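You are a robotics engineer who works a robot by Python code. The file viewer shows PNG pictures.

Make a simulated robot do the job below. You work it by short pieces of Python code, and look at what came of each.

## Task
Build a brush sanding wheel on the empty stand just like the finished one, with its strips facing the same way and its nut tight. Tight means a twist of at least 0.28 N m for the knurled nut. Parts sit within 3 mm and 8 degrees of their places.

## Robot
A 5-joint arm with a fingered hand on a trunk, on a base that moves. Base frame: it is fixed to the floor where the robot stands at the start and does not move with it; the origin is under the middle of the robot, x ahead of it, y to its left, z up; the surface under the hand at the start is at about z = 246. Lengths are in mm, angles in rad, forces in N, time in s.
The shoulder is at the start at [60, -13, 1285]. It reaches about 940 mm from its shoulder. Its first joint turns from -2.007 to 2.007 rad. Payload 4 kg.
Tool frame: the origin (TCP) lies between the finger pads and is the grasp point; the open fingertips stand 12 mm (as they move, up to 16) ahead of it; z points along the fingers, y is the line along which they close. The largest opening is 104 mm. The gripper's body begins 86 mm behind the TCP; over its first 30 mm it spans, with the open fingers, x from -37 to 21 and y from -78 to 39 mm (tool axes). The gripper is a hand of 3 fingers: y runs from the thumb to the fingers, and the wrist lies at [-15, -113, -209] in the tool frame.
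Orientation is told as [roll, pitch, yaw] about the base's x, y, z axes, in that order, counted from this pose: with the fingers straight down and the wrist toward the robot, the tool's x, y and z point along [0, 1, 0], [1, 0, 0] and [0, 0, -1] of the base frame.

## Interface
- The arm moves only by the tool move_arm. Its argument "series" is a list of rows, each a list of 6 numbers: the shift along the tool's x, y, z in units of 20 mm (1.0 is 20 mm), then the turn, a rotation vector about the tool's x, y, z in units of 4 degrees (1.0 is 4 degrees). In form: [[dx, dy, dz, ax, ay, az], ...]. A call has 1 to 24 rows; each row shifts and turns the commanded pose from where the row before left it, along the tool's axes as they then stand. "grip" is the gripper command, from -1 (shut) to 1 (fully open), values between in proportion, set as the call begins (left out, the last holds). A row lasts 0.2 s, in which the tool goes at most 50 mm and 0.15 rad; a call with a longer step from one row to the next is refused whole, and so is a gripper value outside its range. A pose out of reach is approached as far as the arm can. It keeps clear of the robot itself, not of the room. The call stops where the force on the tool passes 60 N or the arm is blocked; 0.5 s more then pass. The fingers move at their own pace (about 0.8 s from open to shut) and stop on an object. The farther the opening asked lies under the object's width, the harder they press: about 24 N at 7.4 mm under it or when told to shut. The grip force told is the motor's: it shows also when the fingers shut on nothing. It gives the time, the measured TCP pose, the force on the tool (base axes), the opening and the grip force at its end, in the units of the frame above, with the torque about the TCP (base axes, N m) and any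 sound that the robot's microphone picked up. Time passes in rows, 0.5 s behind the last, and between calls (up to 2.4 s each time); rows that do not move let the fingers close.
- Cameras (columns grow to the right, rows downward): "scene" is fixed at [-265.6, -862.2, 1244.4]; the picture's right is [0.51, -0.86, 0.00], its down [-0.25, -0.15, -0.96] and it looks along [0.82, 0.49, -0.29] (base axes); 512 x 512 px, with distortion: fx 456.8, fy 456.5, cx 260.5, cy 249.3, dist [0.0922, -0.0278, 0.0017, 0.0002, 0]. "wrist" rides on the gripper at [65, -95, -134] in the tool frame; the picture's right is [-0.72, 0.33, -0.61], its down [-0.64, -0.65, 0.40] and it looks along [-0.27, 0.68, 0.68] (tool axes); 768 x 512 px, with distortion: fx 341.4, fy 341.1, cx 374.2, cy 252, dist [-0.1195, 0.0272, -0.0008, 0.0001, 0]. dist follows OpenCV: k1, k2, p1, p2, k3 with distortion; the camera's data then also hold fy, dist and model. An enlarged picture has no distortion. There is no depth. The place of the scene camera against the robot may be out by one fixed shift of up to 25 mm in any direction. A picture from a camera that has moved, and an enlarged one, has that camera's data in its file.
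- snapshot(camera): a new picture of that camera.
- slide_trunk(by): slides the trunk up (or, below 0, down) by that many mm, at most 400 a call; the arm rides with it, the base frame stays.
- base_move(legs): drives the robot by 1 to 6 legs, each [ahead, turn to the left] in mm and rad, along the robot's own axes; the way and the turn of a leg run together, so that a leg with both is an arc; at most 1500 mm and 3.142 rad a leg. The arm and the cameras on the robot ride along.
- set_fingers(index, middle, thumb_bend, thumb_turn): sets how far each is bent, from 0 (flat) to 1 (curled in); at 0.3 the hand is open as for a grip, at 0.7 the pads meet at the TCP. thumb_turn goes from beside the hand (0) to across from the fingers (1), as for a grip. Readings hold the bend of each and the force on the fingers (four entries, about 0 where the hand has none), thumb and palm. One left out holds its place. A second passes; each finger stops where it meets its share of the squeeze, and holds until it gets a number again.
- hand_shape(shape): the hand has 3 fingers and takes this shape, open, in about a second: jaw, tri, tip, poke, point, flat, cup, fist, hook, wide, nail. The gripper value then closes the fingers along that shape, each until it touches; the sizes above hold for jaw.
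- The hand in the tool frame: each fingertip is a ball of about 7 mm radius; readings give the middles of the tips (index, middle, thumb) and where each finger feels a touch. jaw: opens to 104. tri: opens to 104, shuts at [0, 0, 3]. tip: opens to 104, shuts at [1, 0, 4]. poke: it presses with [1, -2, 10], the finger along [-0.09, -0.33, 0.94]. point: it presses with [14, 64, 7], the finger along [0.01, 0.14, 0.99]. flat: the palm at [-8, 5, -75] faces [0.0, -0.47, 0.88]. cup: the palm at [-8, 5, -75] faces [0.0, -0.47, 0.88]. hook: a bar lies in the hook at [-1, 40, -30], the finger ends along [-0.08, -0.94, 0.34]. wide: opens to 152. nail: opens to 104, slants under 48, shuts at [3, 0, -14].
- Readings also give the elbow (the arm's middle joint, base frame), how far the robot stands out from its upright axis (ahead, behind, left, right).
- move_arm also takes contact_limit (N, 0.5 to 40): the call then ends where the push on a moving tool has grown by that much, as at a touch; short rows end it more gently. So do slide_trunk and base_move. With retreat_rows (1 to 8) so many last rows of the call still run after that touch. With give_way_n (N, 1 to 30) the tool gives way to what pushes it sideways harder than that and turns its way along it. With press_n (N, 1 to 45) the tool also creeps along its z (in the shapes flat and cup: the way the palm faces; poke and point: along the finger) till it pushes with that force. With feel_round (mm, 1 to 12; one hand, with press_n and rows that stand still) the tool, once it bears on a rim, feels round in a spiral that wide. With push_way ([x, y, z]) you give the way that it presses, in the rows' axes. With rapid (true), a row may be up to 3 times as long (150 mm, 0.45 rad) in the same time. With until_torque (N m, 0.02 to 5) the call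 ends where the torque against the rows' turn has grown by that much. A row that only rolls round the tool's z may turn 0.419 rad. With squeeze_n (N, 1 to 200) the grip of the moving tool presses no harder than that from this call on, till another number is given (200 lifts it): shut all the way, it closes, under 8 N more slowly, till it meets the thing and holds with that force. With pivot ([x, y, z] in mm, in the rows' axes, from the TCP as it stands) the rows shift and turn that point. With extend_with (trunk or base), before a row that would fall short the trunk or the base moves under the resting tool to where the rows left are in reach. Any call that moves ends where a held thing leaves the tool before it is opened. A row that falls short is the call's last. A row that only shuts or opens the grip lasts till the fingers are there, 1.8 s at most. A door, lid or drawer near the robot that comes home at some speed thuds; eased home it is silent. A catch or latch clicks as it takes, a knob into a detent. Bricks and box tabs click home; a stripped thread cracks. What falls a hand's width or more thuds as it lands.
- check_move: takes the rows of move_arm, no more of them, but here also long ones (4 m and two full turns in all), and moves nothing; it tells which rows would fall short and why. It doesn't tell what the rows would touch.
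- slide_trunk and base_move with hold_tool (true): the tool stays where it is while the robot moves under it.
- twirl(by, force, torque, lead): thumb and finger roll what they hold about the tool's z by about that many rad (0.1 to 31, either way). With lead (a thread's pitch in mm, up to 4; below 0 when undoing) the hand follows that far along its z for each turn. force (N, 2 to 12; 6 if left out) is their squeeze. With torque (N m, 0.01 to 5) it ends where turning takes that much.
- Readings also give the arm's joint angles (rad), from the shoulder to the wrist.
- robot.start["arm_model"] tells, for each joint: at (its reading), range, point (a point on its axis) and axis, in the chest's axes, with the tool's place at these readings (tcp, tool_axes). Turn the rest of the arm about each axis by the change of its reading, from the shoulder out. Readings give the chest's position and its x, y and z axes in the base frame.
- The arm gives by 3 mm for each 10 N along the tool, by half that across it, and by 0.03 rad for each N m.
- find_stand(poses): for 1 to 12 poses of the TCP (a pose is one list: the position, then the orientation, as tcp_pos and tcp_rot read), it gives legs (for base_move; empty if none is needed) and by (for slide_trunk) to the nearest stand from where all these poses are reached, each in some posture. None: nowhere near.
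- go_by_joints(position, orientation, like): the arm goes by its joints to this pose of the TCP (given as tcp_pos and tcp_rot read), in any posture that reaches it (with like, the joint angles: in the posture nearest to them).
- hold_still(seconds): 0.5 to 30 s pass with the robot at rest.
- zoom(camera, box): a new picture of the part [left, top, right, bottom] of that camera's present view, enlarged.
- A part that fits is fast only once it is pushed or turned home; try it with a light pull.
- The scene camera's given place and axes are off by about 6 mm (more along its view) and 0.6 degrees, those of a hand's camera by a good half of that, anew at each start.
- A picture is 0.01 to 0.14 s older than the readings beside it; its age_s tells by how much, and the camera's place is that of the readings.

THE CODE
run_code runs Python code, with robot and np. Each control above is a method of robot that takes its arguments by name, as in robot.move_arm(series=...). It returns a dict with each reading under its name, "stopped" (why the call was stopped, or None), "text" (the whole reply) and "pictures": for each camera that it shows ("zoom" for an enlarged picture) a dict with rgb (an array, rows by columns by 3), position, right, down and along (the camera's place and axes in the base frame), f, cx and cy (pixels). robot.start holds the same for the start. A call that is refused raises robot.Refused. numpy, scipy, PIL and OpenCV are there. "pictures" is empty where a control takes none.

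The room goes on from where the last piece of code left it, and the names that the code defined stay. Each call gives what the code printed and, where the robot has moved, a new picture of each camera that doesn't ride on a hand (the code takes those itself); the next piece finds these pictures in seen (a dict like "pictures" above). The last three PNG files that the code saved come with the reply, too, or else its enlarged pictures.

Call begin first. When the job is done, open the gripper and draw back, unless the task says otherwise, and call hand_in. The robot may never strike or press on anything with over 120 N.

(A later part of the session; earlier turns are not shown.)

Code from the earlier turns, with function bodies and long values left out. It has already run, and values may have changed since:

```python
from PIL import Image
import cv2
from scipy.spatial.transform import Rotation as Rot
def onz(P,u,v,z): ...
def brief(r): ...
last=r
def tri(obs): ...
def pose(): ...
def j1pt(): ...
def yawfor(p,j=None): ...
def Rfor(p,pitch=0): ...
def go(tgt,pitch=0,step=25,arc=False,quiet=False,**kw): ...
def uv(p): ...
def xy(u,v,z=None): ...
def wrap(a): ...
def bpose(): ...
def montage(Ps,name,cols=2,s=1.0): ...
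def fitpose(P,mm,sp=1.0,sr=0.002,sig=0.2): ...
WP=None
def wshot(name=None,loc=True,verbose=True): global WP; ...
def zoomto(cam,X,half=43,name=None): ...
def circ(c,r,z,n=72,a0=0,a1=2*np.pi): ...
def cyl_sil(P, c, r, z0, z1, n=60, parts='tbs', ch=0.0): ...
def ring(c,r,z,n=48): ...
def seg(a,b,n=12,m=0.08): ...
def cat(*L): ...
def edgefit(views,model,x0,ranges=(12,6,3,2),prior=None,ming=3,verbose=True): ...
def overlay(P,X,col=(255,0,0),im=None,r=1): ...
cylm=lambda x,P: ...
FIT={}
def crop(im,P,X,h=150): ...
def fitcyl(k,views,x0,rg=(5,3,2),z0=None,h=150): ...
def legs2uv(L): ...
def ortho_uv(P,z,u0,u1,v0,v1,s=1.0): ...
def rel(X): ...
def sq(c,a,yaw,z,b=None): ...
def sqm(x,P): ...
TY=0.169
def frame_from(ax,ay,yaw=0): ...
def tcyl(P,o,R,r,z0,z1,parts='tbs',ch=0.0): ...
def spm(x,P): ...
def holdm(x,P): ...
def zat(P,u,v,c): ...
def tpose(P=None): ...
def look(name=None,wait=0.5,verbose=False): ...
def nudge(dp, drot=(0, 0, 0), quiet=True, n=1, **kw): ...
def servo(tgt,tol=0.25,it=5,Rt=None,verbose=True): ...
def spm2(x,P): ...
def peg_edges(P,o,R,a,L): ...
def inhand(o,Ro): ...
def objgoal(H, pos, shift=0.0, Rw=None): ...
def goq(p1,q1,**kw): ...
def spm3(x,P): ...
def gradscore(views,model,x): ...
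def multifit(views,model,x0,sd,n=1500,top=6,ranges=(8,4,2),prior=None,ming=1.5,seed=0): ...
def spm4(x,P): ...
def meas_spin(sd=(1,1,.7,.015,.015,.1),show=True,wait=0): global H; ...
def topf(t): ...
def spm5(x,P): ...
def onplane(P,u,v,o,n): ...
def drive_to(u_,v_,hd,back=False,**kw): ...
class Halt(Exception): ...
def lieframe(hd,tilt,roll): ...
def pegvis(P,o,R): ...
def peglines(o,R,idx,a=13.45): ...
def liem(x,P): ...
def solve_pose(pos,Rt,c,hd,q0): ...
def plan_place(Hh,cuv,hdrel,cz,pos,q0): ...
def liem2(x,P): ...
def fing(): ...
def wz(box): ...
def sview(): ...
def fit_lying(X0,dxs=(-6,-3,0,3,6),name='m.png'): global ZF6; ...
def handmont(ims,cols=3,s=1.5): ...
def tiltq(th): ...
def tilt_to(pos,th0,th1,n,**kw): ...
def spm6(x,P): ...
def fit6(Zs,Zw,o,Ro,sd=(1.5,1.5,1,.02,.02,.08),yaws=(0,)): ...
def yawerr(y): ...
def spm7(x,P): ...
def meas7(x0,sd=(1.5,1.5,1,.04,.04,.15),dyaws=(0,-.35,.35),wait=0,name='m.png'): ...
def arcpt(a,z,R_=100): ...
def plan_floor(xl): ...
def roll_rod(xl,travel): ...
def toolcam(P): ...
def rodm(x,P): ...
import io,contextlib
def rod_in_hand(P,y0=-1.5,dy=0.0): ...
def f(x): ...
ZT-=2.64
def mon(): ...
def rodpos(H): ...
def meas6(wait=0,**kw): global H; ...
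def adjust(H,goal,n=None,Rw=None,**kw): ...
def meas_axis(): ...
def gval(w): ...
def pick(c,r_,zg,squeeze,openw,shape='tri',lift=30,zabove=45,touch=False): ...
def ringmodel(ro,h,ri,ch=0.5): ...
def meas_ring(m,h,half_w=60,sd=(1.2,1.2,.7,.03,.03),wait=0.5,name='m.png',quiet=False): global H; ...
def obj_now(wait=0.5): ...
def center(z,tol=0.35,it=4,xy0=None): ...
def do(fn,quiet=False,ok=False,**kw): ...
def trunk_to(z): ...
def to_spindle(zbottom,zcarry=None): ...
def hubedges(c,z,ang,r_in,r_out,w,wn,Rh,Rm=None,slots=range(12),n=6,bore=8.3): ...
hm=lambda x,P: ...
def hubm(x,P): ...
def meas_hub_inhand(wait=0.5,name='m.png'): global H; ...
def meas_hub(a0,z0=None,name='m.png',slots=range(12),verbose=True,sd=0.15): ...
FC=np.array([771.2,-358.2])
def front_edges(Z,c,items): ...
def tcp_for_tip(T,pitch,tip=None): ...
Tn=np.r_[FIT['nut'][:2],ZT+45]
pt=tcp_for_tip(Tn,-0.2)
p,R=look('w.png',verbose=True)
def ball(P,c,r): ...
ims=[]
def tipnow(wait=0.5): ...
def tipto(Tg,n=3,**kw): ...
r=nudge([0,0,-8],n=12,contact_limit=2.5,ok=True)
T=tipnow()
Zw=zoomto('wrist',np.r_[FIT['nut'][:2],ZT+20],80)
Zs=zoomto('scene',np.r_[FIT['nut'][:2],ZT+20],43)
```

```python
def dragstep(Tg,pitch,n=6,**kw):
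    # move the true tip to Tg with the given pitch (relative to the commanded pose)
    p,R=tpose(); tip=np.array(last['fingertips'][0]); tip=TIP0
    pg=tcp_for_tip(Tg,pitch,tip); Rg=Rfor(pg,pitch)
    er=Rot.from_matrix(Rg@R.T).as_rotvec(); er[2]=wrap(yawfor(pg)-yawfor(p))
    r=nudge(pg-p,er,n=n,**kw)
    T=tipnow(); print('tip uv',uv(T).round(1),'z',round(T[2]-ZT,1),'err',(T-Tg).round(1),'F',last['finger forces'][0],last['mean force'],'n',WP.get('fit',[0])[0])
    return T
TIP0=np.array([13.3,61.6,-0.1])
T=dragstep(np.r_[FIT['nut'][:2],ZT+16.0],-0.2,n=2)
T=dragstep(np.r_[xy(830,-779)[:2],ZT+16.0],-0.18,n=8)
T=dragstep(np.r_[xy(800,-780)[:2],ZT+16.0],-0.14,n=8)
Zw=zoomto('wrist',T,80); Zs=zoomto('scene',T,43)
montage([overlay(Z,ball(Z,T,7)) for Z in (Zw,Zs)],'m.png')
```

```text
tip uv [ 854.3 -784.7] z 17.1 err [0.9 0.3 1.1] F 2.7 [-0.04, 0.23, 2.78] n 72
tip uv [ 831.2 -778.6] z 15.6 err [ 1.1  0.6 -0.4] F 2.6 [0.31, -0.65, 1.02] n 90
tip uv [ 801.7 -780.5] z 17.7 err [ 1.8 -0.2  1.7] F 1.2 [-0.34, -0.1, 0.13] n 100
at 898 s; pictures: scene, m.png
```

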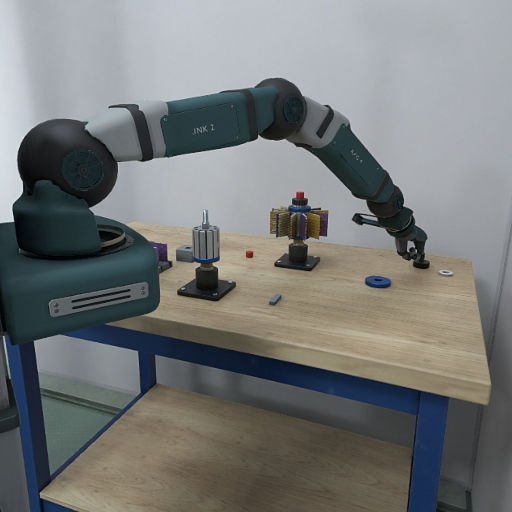

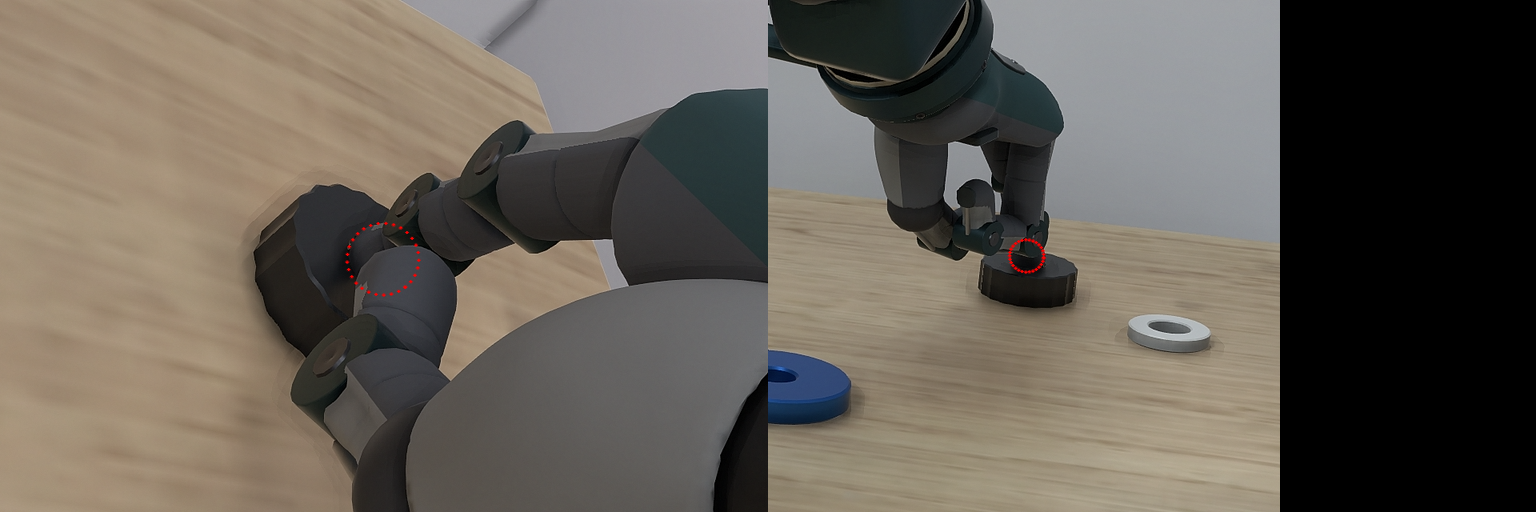

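```python
T=dragstep(np.r_[xy(795,-780)[:2],ZT+16.3],-0.14,n=2)
pts=[(765,-778,-0.10),(735,-778,-0.06),(705,-780,-0.02),(675,-782,0),(645,-784,0),(615,-784,0),(585,-780,0),(555,-770,0)]
for u_,v_,a in pts:
    T=dragstep(np.r_[xy(u_,v_)[:2],ZT+16.3],a,n=7)
    if last['finger forces'][0]>7: break
Zw=zoomto('wrist',T,80); Zs=zoomto('scene',T,43)
montage([overlay(Z,ball(Z,T,7)) for Z in (Zw,Zs)],'m.png')
```

```text
tip uv [ 795.2 -780.4] z 15.9 err [ 0.3 -0.4 -0.4] F 1.9 [0.03, 0.46, 0.67] n 100
tip uv [ 765.4 -777.5] z 15.5 err [ 0.3  0.6 -0.8] F 1.6 [0.54, 0.54, 1.23] n 102
tip uv [ 736.7 -777.9] z 17.7 err [1.7 0.3 1.4] F 1.3 [0.52, 0.36, 0.7] n 106
tip uv [ 704.5 -779.6] z 17.3 err [-0.5  0.3  1. ] F 1.3 [-0.15, 0.29, 0.22] n 125
tip uv [ 676.5 -781.7] z 16.2 err [ 1.4  0.6 -0.1] F 1.8 [-0.16, -0.28, 0.66] n 125
tip uv [ 646.3 -783.1] z 15.8 err [ 1.2  1.1 -0.5] F 0.8 [0.19, 0.36, 0.27] n 127
tip uv [ 617.2 -784.4] z 16.4 err [ 2.3 -0.   0.1] F 0.2 [0.12, 0.28, -0.12] n 125
tip uv [ 585. -780.] z 16.4 err [-0.  -0.   0.1] F 0.5 [0.7, 0.11, 0.11] n 120
tip uv [ 555.2 -770.2] z 16.4 err [ 0.2 -0.1  0.1] F 0.8 [0.13, 0.1, 0.14] n 106
at 918 s; pictures: scene, m.png
```

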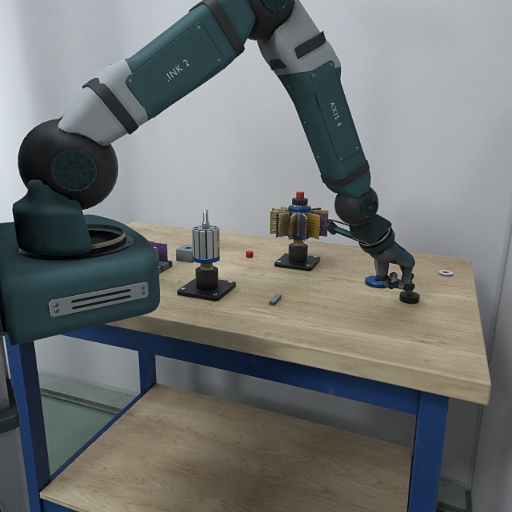

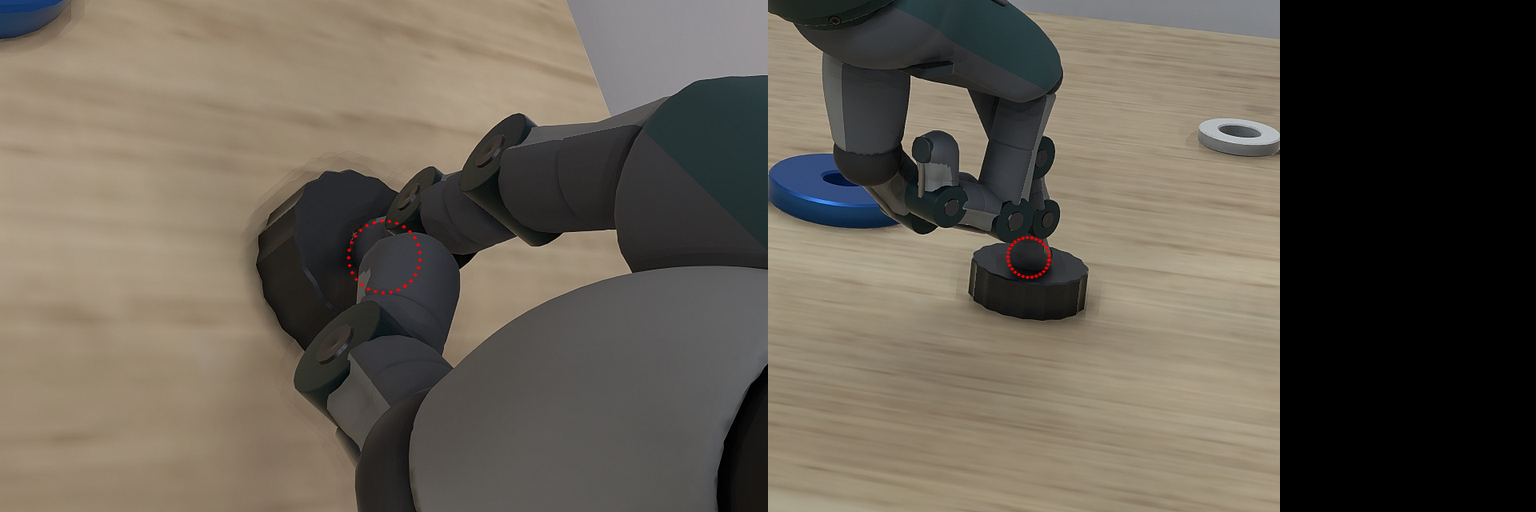

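```python
for u_,v_,a in [(535,-745,0),(520,-717,0),(508,-688,0),(500,-660,0)]:
    T=dragstep(np.r_[xy(u_,v_)[:2],ZT+16.3],a,n=7)
nudge([0,0,40],n=5)
FIT['nut'][:2]=T[:2]
Tw=np.r_[FIT['washer'][:2],ZT+40]
pt=tcp_for_tip(Tw,-0.05,TIP0); go(pt,pitch=-0.05,step=25)
T=tipnow(); print(T-np.r_[FIT['washer'][:2],ZT])
ims=[]
Zw=zoomto('wrist',np.r_[FIT['washer'][:2],ZT+10],70); Zs=zoomto('scene',np.r_[FIT['washer'][:2],ZT+15],43)
montage([overlay(Z,ball(Z,T,7)) for Z in (Zw,Zs)],'m.png')
```

```text
tip uv [ 536.1 -747.3] z 15.7 err [ 1.5 -2.  -0.6] F 0.6 [0.21, -0.47, 0.28] n 123
tip uv [ 520.3 -717.7] z 16.0 err [ 0.4 -0.6 -0.3] F 1.0 [0.31, 0.29, 0.65] n 159
tip uv [ 507.  -686.9] z 16.6 err [-1.1  0.9  0.3] F 0.5 [0.27, 0.24, 0.16] n 203
tip uv [ 500.4 -661.4] z 16.5 err [ 0.7 -1.3  0.2] F 1.5 [-0.43, -0.45, 0.58] n 236
t 933.7 stop None pos [830.6, -684.5, 888.7] rot [-0.002, -0.05, -0.47] F [0.1, -1.0, -0.6] M [-0.03, 0.02, 0.0] w 0.2 gf 0.0 q [0.023, 1.229, 0.0, 0.873, 0.0, 0.346, -0.002] base [73.7, -319.3, -0.448]
[ 0.432 -0.921 40.907]
at 934 s; pictures: scene, m.png
```

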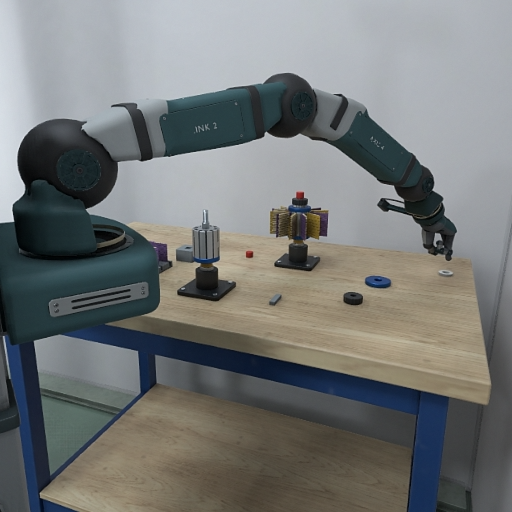

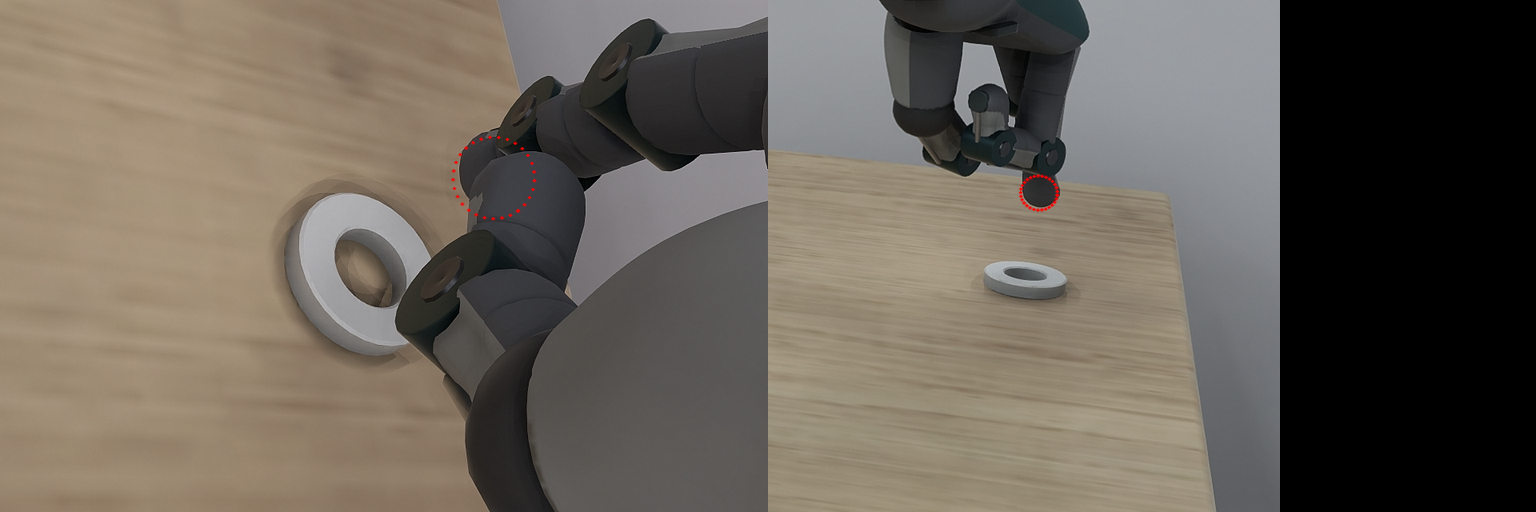

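```python
tipto(np.r_[FIT['washer'][:2],ZT+16],n=4); T=tipnow(); print(T-np.r_[FIT['washer'][:2],ZT])
tipto(np.r_[FIT['washer'][:2],ZT+13],n=2); T=tipnow(); print(T-np.r_[FIT['washer'][:2],ZT])
r=nudge([0,0,-8],n=12,contact_limit=2,ok=True); brief(r)
T=tipnow(); print(T-np.r_[FIT['washer'][:2],ZT]); fing()
zw=T[2]+0.7
T=dragstep(np.r_[xy(738,-832)[:2],zw],-0.03,n=8)
Zw=zoomto('wrist',T,70); Zs=zoomto('scene',T,43)
montage([overlay(Z,ball(Z,T,7)) for Z in (Zw,Zs)],'m.png')
```

```text
[ 0.43  -0.024 15.694]
[-0.185 -0.491 12.44 ]
t 940.0 stop None pos [831.5, -683.8, 852.8] rot [-0.003, -0.052, -0.473] F [0.0, -0.4, 1.7] M [-0.02, -0.08, -0.05] w 0.2 gf 0.1 q [0.023, 1.302, 0.0, 0.834, 0.0, 0.307, -0.002] base [73.7, -319.3, -0.448]
[ 0.095 -0.628  4.751]
    0.2 [[13.4, 62.7, 0.6], [-10.1, -6.6, -56.9], [18.4, 30.8, -27.7]] [1.0, 0.0, 0.0, 0.1, 0.0, 0.0] [[14.5, 62.7, 6.4], None, None] [-0.33, 0.12, 0.84]
tip uv [ 739.4 -830.8] z 4.9 err [ 1.2  1.4 -0.5] F 1.6 [0.26, 0.16, 1.09] n 75
at 944 s; pictures: scene, m.png
```

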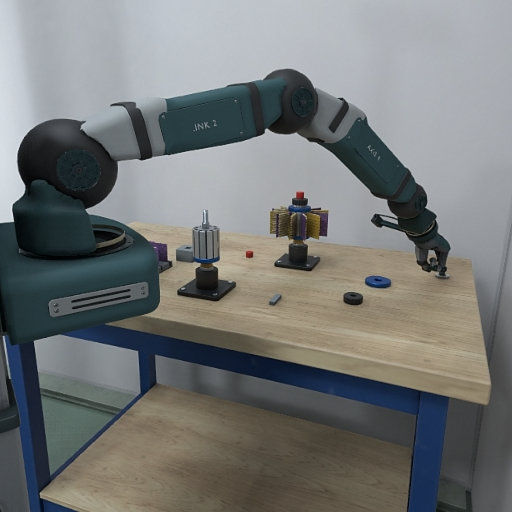

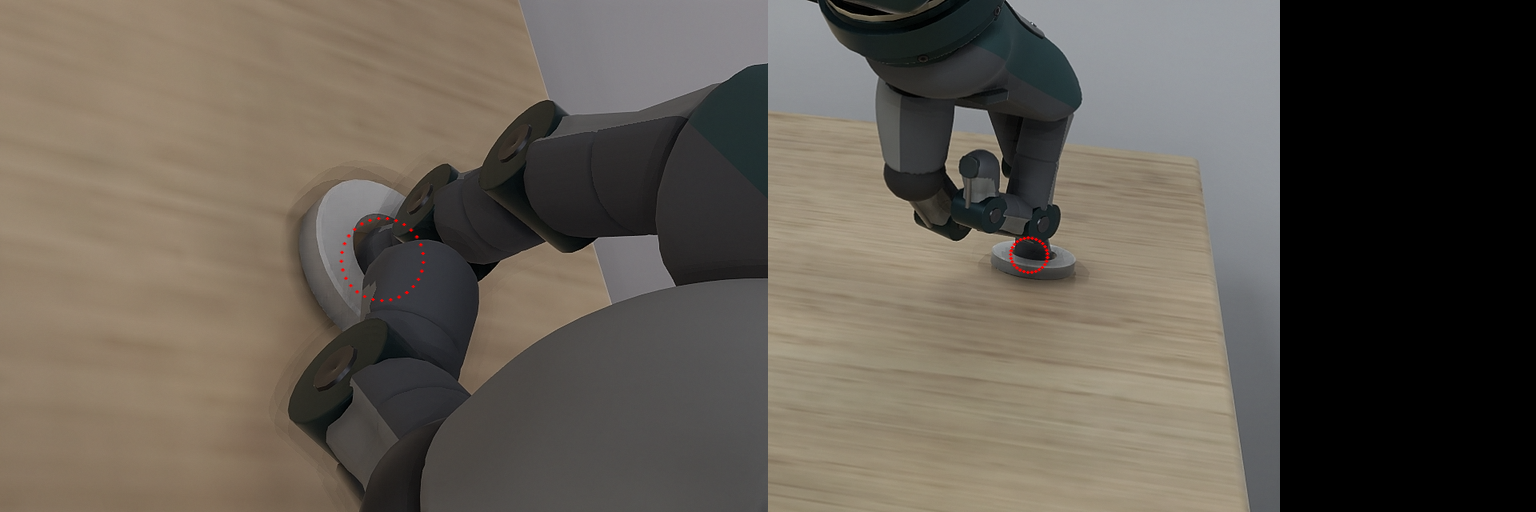

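```python
for u_,v_ in [(710,-824),(680,-818),(650,-814),(620,-810),(590,-802),(560,-790),(530,-775)]:
    T=dragstep(np.r_[xy(u_,v_)[:2],ZT+6.5],0,n=7)
    if last['finger forces'][0]>7: break
nudge([0,0,20],n=6); nudge([0,0,50],n=4)
FIT['washer'][:2]=T[:2]+[1.5,-1.5]
go(np.r_[xy(520,-700)[:2],ZT+95],quiet=True); look('w.png')
ims=[]
for k in ['nut','washer','fl1']:
    c=np.r_[FIT[k][:2],ZT+5]; Zs=zoomto('scene',c,43); Zw=zoomto('wrist',c,60)
    fitcyl(k,[Zs,Zw],FIT[k],rg=(8,5,3,2),h=200)
montage(ims,'m.png',cols=4)
```

```text
tip uv [ 711.9 -823.8] z 6.6 err [1.9 0.5 0.1] F 0.0 [-0.03, -0.54, -0.12] n 83
tip uv [ 681.9 -818.8] z 7.5 err [ 2.  -0.5  1. ] F 0.0 [0.11, 0.44, 0.21] n 92
tip uv [ 652.2 -813.4] z 6.7 err [2.1 0.9 0.2] F 0.1 [0.22, 0.4, 0.28] n 98
tip uv [ 621.8 -808.9] z 6.0 err [ 1.6  1.4 -0.5] F 0.3 [0.01, -0.06, 0.28] n 99
tip uv [ 590.5 -800.8] z 6.8 err [0.3 1.3 0.3] F 0.1 [0.01, 0.2, -0.57] n 91
tip uv [ 560.1 -790. ] z 6.5 err [ 0.1 -0.  -0. ] F 0.1 [0.05, 0.1, 0.2] n 74
tip uv [ 530.8 -773.5] z 6.8 err [0.5 1.6 0.3] F 0.0 [0.41, -0.25, 0.06] n 72
fit [ 605.654 -568.897   20.201   13.882] n 105 med px 0.62
fit [ 655.618 -675.424   15.766    5.738] n 156 med px 0.46
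fit [ 738.125 -581.157   28.698    9.322] n 160 med px 0.54
at 965 s; pictures: scene, w.png, m.png
```

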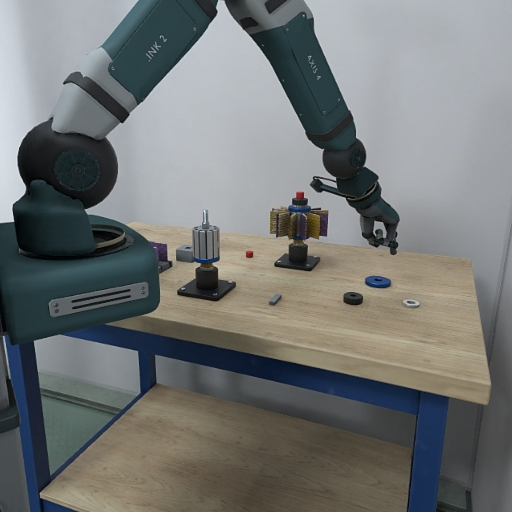

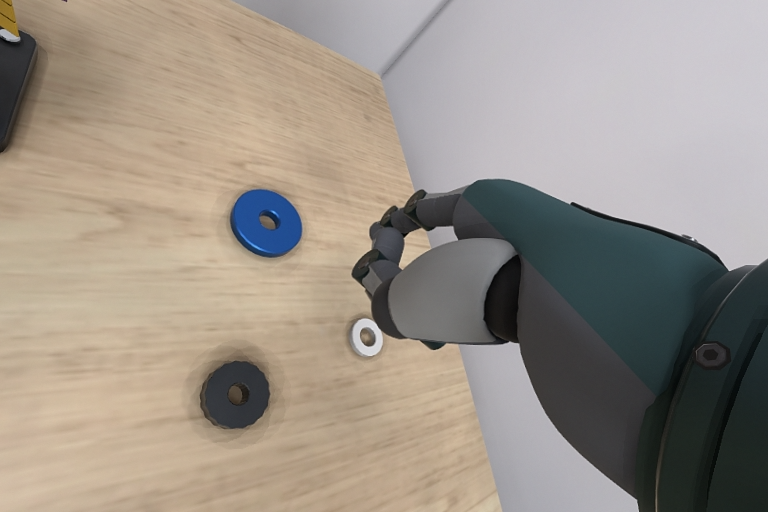

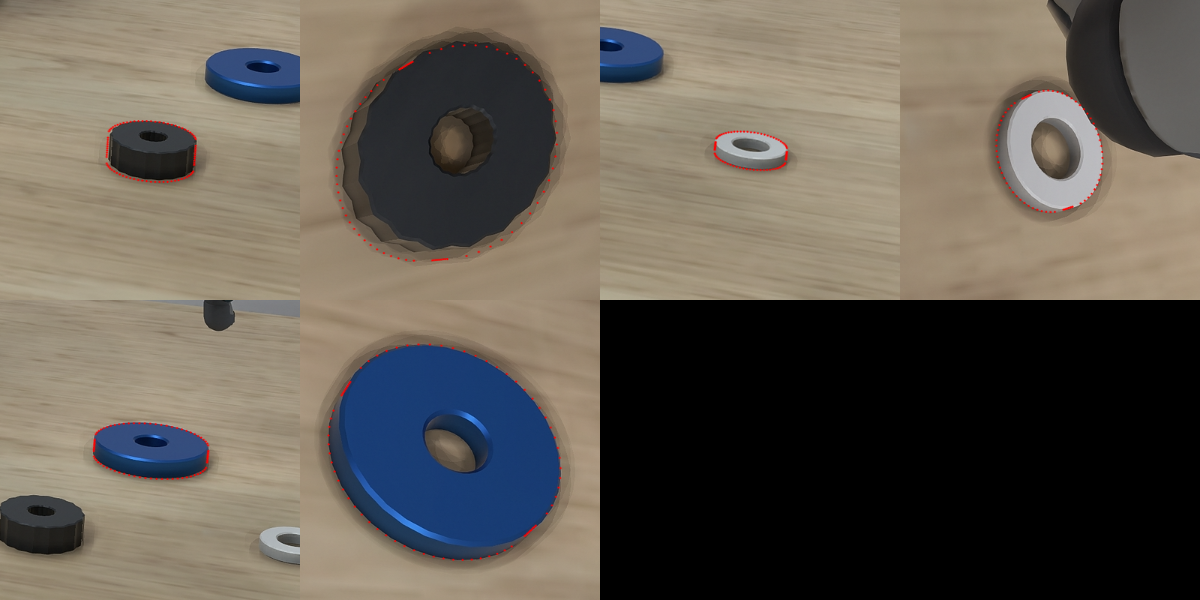

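```python
trunk_to(1465); brief(last)
do('hand_shape',quiet=True,shape='tri')
go(np.r_[xy(480,-560)[:2],ZT+290],quiet=True)
go(np.r_[xy(500,-230)[:2],ZT+270],arc=True,quiet=True)
go(np.r_[xy(440,-190)[:2],ZT+170])
look('w.png',verbose=True)
Pa=WP
Z=zoomto('wrist',np.r_[xy(470,-200)[:2],ZT+50],170,'z.png')
```

```text
t 969.0 stop None pos [630.3, -600.8, 1249.1] rot [0.002, -0.001, -0.509] F [-0.3, 0.4, -0.2] M [-0.01, -0.03, 0.03] w 96.0 gf 0.1 q [0.054, 0.576, 0.0, 1.95, 0.0, -0.028, 0.005] base [73.7, -319.3, -0.448]
t 976.9 stop None pos [465.8, -111.2, 1019.9] rot [0.002, -0.002, 0.561] F [-0.6, 0.4, 1.2] M [0.0, 0.01, 0.0] w 101.7 gf 0.0 q [-1.014, 1.098, 0.0, 2.222, 0.0, -0.827, 0.005] base [73.7, -319.3, -0.448]
true [ 465.464 -111.557 1019.374] [ 0.002 -0.003  0.56 ] read [465.9, -111.0, 1020.4] [0.003, -0.004, 0.561] n 397
at 977 s; pictures: scene, w.png, z.png
```

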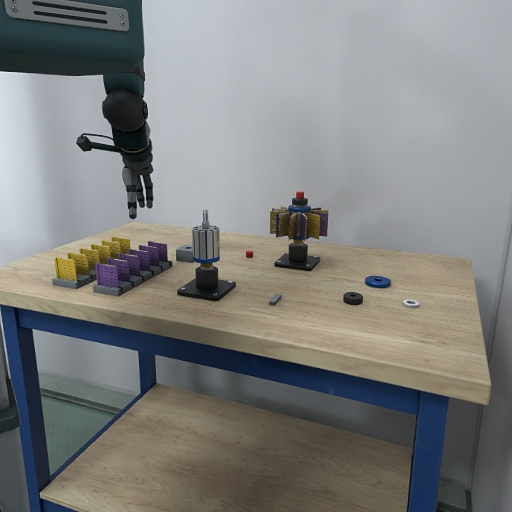

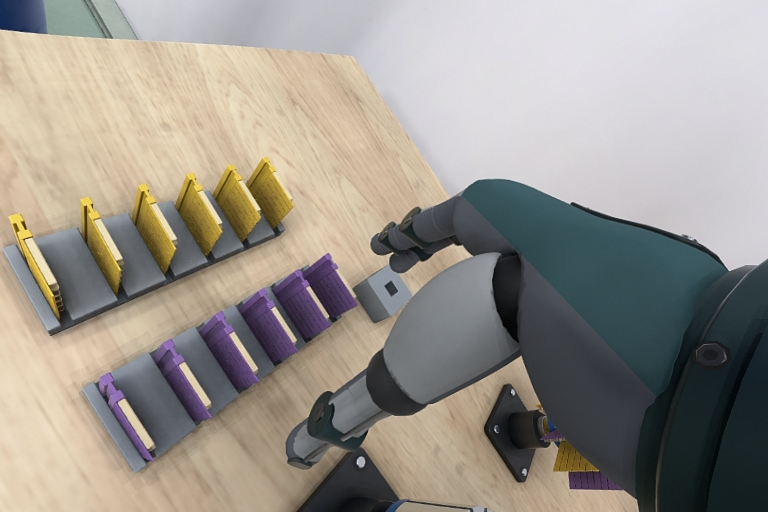

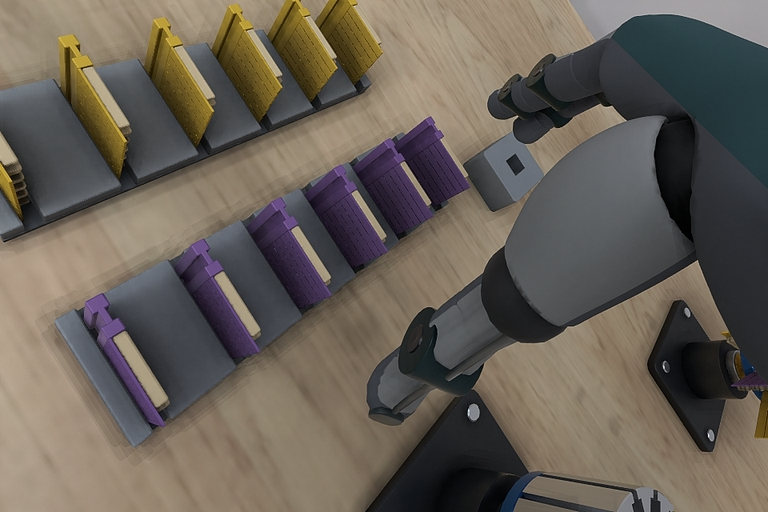

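```python
Xp=onz(WP,125,410,ZT+55); print(Xp,uv(Xp))
Xy=onz(WP,35,260,ZT+55); print(Xy,uv(Xy))
Za1=zoomto('wrist',Xp,60,'za.png'); Za2=zoomto('wrist',Xy,60)
Zs1=zoomto('scene',Xp-[0,0,20],43); Zs2=zoomto('scene',Xy-[0,0,20],43)
print(Za1['rgb'].shape,Za1['f'],Zs1['f'])
montage([Za1,Za2],'za.png'); montage([Zs1,Zs2],'zb.png')
```

```text
[371.072 -96.924 905.082] [ 349.483 -157.956]
[352.173   6.478 905.082] [348.246 -52.849]
(512, 768, 3) 1195.4 2738.1
at 977 s; pictures: za.png, zb.png
```

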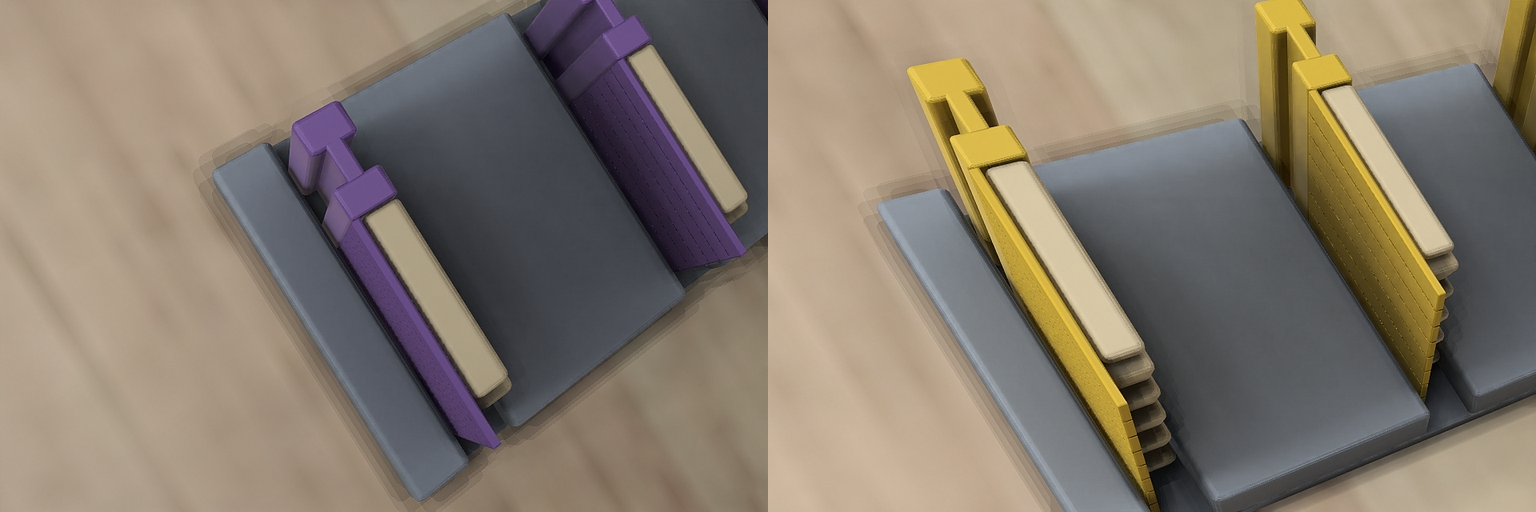

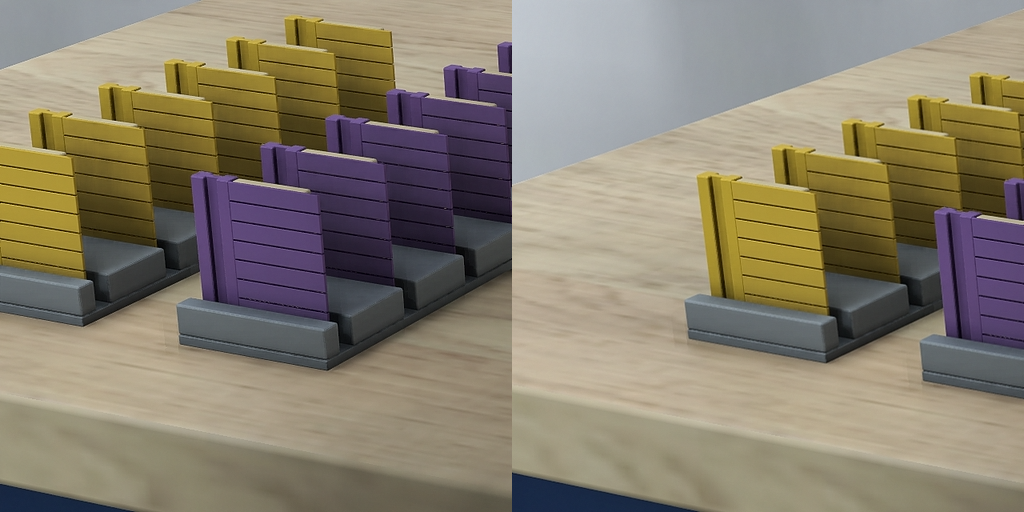

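```python
print(tri([(Za1,496,448),(Zs1,318,195)]))
print(tri([(Za1,290,123),(Zs1,192,173)]))
print(tri([(Za2,1122-768,406),(Zs2,819-512,194)]))
print(tri([(Za2,907-768,68),(Zs2,698-512,174)]))
for Z,pts,z in ((Za1,[(290,123),(338,100),(357,127),(309,153),(327,146),(343,139),(336,189),(380,164),(398,191),(353,218),(495,448),(501,443),(479,399),(505,381)],None),):
    z=tri([(Za1,290,123),(Zs1,192,173)])[0][2]
    for u_,v_ in pts: print(uv(onz(Z,u_,v_,z)).round(1))
# rack corners
print(tri([(Za1,212,175),(Zs1,177,304)]),tri([(Za1,422,498),(Zs1,325,329)]))
```

```text
(array([ 373.766, -129.873,  913.242]), [0.12, 0.12])
(array([364.449, -74.863, 914.112]), [0.29, 0.29])
(array([355.836, -21.692, 912.842]), [0.54, 0.54])
(array([345.896,  33.294, 913.665]), [0.07, 0.07])
[ 346.5 -134.9]
[ 352.2 -135.2]
[ 352.4 -140.2]
[ 346.5 -140.1]
[ 348.5 -140.5]
[ 350.4 -140.7]
[ 346.9 -146.6]
[ 352.3 -146.7]
[ 352.4 -151.5]
[ 346.8 -151.5]
[ 346.5 -190.8]
[ 347.3 -190.8]
[ 347.9 -183.7]
[ 351.2 -183.9]
(array([355.129, -71.974, 865.943]), [0.09, 0.09]) (array([ 366.78 , -135.614,  865.856]), [0.02, 0.02])
at 977 s; pictures: none, as the robot has not moved
```

```python
SD=dict(fa=2.8,fw=2.9,nw=1.1,s1=9.0,s2=14.0,sw=2.8,s3=53.4,t0=-2.8,t1=-1.9,s4=46.6,h=60.,dz=0.8)
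def sboxes(D=None):
    D=SD if D is None else D
    return [((-D['fa'],-D['fw'],0),(D['fa'],D['fw'],D['h'])),((D['fa'],-D['nw'],0),(D['s1'],D['nw'],D['h'])),((D['s1'],-D['sw'],0),(D['s2'],D['sw'],D['h'])),
            ((D['s2'],D['t0'],D['dz']),(D['s3'],D['t1'],D['h']-D['dz'])),((D['s2'],D['t1'],D['dz']),(D['s4'],2.2,D['h']-D['dz']))]
def spts(D=None,zr=(0,60),top=True,bot=True,nz=14):
    D=SD if D is None else D; h=D['h']; L=[]
    fa,fw,nw,s1,s2,sw,s3,t0,t1=[D[k] for k in 'fa fw nw s1 s2 sw s3 t0 t1'.split()]
    for s,t in [(-fa,-fw),(-fa,fw),(fa,-fw),(fa,fw),(s1,-sw),(s1,sw),(s3,t0),(s3,t1)]:
        L.append(seg([s,t,zr[0]],[s,t,zr[1]],nz,0.05))
    for z,on,dz in ((h,top,-D['dz']),(0,bot,D['dz'])):
        if not on: continue
        for a,b,n in [((-fa,-fw),(-fa,fw),4),((-fa,-fw),(fa,-fw),4),((-fa,fw),(fa,fw),4),((fa,-nw),(s1,-nw),4),((fa,nw),(s1,nw),4),((s1,-sw),(s2,-sw),4),((s1,sw),(s2,sw),4)]:
            L.append(seg([*a,z],[*b,z],n,0.2))
        L.append(seg([s2,t0,z+dz],[s3,t0,z+dz],14,0.05))
    return cat(*L)
def raybox(X,C,lo,hi,eps=0.12):
    lo=np.array(lo)+eps; hi=np.array(hi)-eps; d=C-X
    with np.errstate(divide='ignore',invalid='ignore'):
        a=(lo-X)/d; b=(hi-X)/d
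    tn=np.nanmax(np.minimum(a,b),1); tf=np.nanmin(np.maximum(a,b),1)
    return (tf>tn)&(tf>0)&(tn<1)
def svis(o,R,P,X,D=None):
    C=R.T@(P['position']-o); v=np.ones(len(X),bool)
    for lo,hi in sboxes(D): v&=~raybox(X,C,lo,hi)
    return v
def sR(yaw,a=0,b=0):
    # yaw: direction of the outward axis; a: lean about the outward axis, b: tilt about the thickness axis
    return Rot.from_euler('ZXY',[yaw,a,b]).as_matrix()
def smodel(x0,views,zr=(0,60),top=True,bot=True,occ=None,D=None,zref=0):
    X,t=spts(D,zr,top,bot); R0=sR(*x0[3:6]); o0=np.array(x0[:3])-R0[:,2]*zref; V={}
    for P in views:
        v=svis(o0,R0,P,X,D)
        if occ: v&=~occ(X@R0.T+o0,P)
        V[id(P)]=v
    def m(x,P):
        R=sR(*x[3:6]); v=V[id(P)]; Xl=X
        if len(x)>6:
            Dd=dict(SD); Dd.update(zip(DK,x[6:])); Xl=spts(Dd,zr,top,bot)[0]
        return (Xl[v]-[0,0,zref])@R.T+x[:3],t[v]@R.T
    return m
DK=['fa','fw','nw','s1','s2','sw','s3','t0']
def rackocc(W,P): return W[:,2]<ZT+20
xs=[]
for views,c in (((Za1,Zs1),xy(349.4,-137.6,ZT+64)),((Za2,Zs2),xy(349.4,-28,ZT+64))):
    x0=np.r_[c,TY-np.pi/2,0,0]
    m=smodel(x0,views,zr=(18,60),bot=False,occ=rackocc,zref=60)
    x=multifit(views,m,x0,(1,1,.4,.015,.04,.005),n=1200,top=6,ranges=(5,3,2))
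    m=smodel(x,views,zr=(18,60),bot=False,occ=rackocc,zref=60)
    x=edgefit(views,m,np.r_[x,[SD[k] for k in DK]],ranges=(3,2,2),ming=2,prior=[9,9,9,9,9,9]+[.5]*8); xs.append((x,m,views)); print(uv(x[:2]),x[2]-ZT,x[3]-TY+np.pi/2)
montage([overlay(v[0],m(x,v[0])[0]) for x,m,v in xs],'za.png'); montage([overlay(v[1],m(x,v[1])[0],r=0.7) for x,m,v in xs],'zb.png')
```

```text
fit [367.531 -76.289 913.695  -1.41    0.006  -0.012] n 204 med px 0.52
fit [367.542 -76.445 913.923  -1.409   0.004  -0.008   2.884   2.732   0.996   8.553  13.997   2.508  53.248  -2.825] n 205 med px 0.44
[ 349.448 -137.175] 63.84073089502556 -0.007635095333696773
fit [348.848  32.365 913.129  -1.404   0.001  -0.016] n 222 med px 0.54
fit [348.961  31.696 913.118  -1.401   0.002   0.002   2.698   2.944   1.085   8.527  14.      2.961  52.669  -2.951] n 225 med px 0.22
[349.321 -27.45 ] 63.03603243932457 0.0006877427172078399
at 977 s; pictures: za.png, zb.png
```

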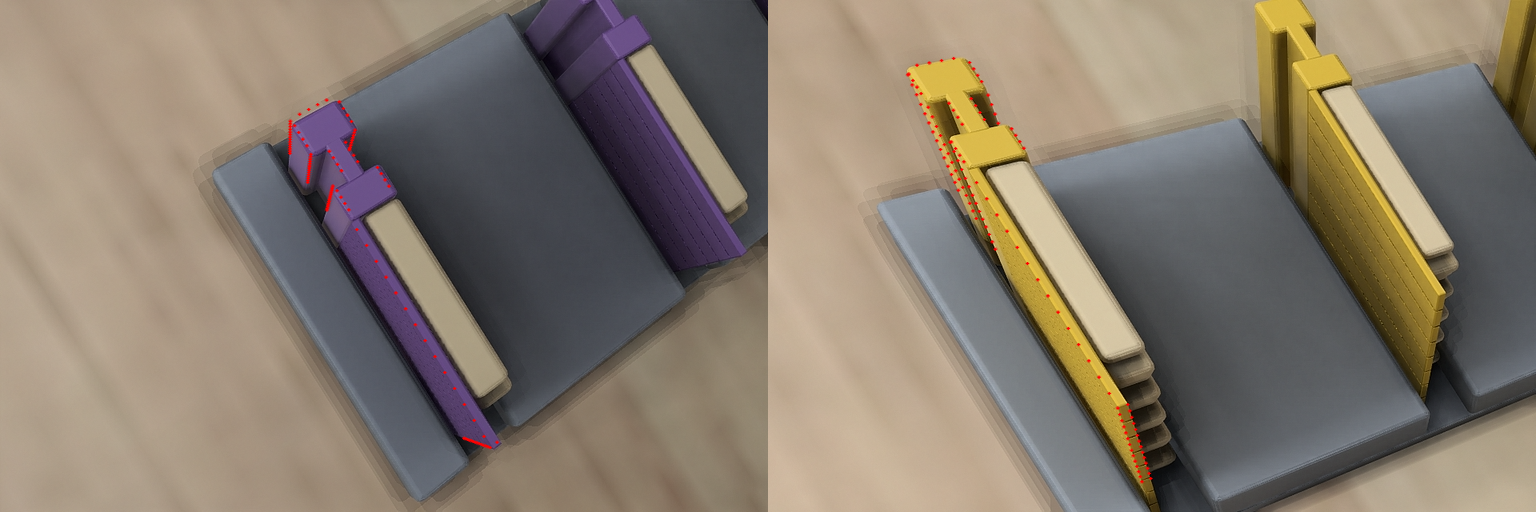

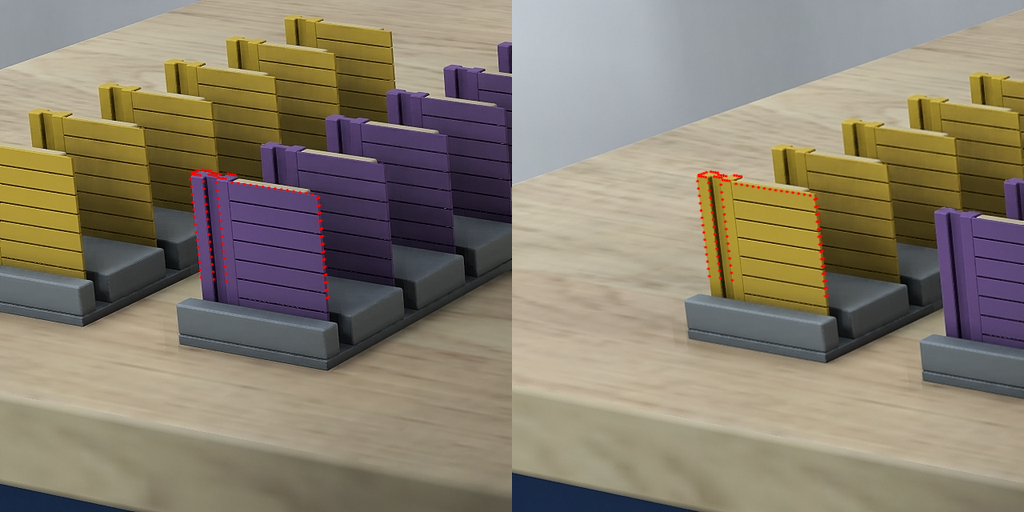

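```python
SD.update(fa=2.75,fw=2.95,nw=1.1,s1=8.5,s2=13.7,sw=2.95,s3=52.8,t0=-2.95,t1=-2.0,s4=46.2,h=59.4)
RACK={}
ims=[]
for col,v0 in (('y',-27.4),('p',-137.4)):
    for k in range(6):
        c=xy(349.4+42*k,v0,ZT+63.3); best=None
        Zw=zoomto('wrist',c+[0,-25,-10],55); Zs=zoomto('scene',c+[0,-25,-15],43)
        x0=np.r_[c,TY-np.pi/2,0,0]
        m=smodel(x0,(Zw,Zs),zr=(42,59),bot=False,zref=SD['h'])
        with contextlib.redirect_stdout(io.StringIO()): x=multifit((Zw,Zs),m,x0,(3,1,.3,.01,.002,.002),n=500,top=4,ranges=(5,3,2),prior=[9,9,1,.03,.01,.01])
        RACK[col,k]=x; print(col,k,uv(x[:2]).round(1),round(x[2]-ZT,1),(x[3:]-x0[3:]).round(3))
        ims.append(cv2.resize(crop(overlay(Zw,m(x,Zw)[0]),Zw,c+[0,-25,-10],250),(256,256)))
montage(ims,'m.png',cols=6)
```

```text
y 0 [349.3 -27.3] 62.9 [ 0.001  0.003 -0.022]
y 1 [387.4 -27.4] 62.9 [ 0.002  0.012 -0.005]
y 2 [425.7 -26.9] 62.1 [ 0.002 -0.015 -0.065]
y 3 [466.6 -26.6] 61.5 [-0.037 -0.054 -0.073]
y 4 [509.7 -25.6] 59.9 [-0.027  0.001 -0.078]
y 5 [552.3 -26.9] 63.7 [-0.054  0.06  -0.026]
p 0 [ 349.5 -137.3] 63.0 [-0.005  0.006 -0.031]
p 1 [ 387.5 -137.7] 63.2 [-0.004 -0.022 -0.024]
p 2 [ 426.5 -137.6] 63.4 [-0.014 -0.172 -0.048]
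p 3 [ 470.3 -137. ] 61.6 [-0.004  0.045 -0.   ]
p 4 [ 509.5 -136.9] 61.6 [-0.069 -0.094 -0.044]
p 5 [ 547.7 -137. ] 64.6 [ 0.119 -0.006  0.021]
at 977 s; pictures: m.png
```

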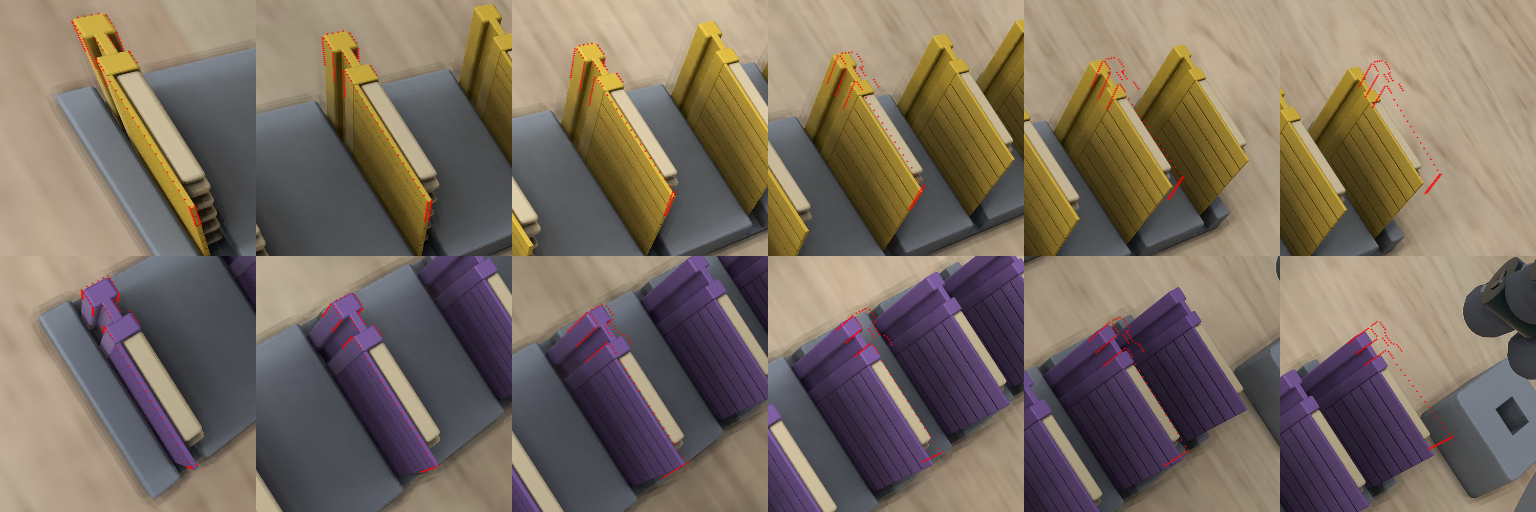

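```python
for col,v0 in (('y',-27.3),('p',-137.4)):
    for k in range(6): RACK[col,k]=np.r_[xy(349.4+38*k,v0,ZT+63.3),TY-np.pi/2,0,0]
go(np.r_[xy(470,-210)[:2],ZT+270],quiet=True)
go(np.r_[xy(720,-590)[:2],ZT+250],arc=True)
look('w.png',verbose=True); PF=WP
Z=zoomto('wrist',np.r_[FC[:2],ZT+140],140); ZF=Z
im=ortho_uv(Z,ZT+142,600,800,-583,-383,s=4); Image.fromarray(im).save('z.png')
```

```text
t 983.1 stop None pos [810.3, -458.1, 1096.9] rot [0.001, 0.009, -0.191] F [-0.4, -0.2, 0.2] M [0.02, -0.02, -0.01] w 101.7 gf 0.0 q [-0.258, 1.171, 0.0, 1.293, 0.0, 0.038, 0.0] base [73.7, -319.3, -0.448]
true [ 809.412 -459.748 1096.72 ] [-0.001  0.005 -0.191] read [810.0, -458.4, 1097.0] [-0.002, 0.007, -0.191] n 163
at 984 s; pictures: scene, w.png, z.png
```

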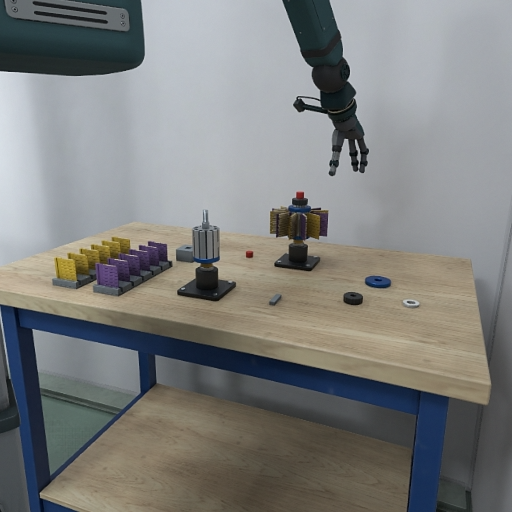

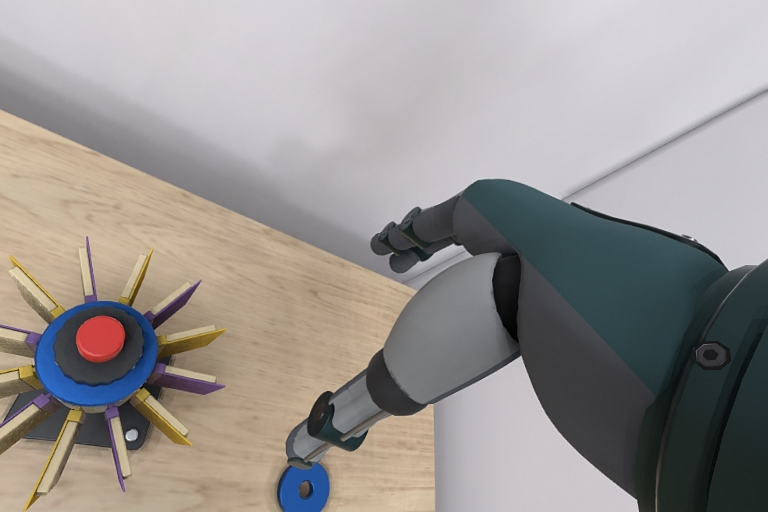

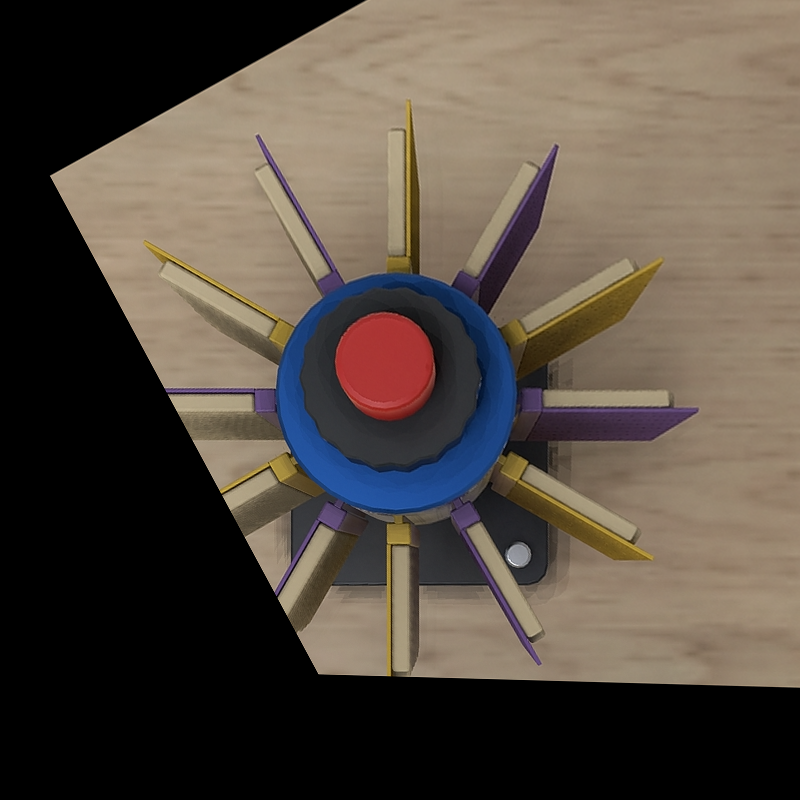

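```python
j=j1pt(); h=bpose()[2]
go(np.r_[pose()[0][:2],ZT+300],quiet=True)
go(np.r_[j[:2]+520*np.array([np.cos(h),np.sin(h)]),ZT+300],arc=True)
b=uv(bpose()); hd=wrap(bpose()[2]-TY); L=(-122-b[1])/np.sin(hd); print(L)
do('base_move',quiet=True,legs=[[float(L),0]]); print(uv(bpose()),wrap(bpose()[2]-TY))
drive_to(-60,-122,0)
look('w.png',verbose=True)
```

```text
t 987.8 stop None pos [597.3, -568.2, 1148.1] rot [0.001, -0.002, -0.481] F [-0.1, 0.3, 0.9] M [0.0, -0.03, 0.01] w 101.7 gf 0.1 q [0.028, 0.759, 0.0, 2.066, 0.0, -0.332, 0.002] base [73.7, -319.3, -0.448]
-354.56342110103674
[-269.852 -116.573] -0.6200000000000001
base uv [ -58.061 -126.841] hd -0.0040000000000000036 j1 [   4.199 -125.255]
true [ 537.815  -35.361 1147.646] [ 0.    -0.002  0.134] read [537.8, -35.4, 1146.9] [0.002, -0.003, 0.134] n 505
at 996 s; pictures: scene, w.png
```

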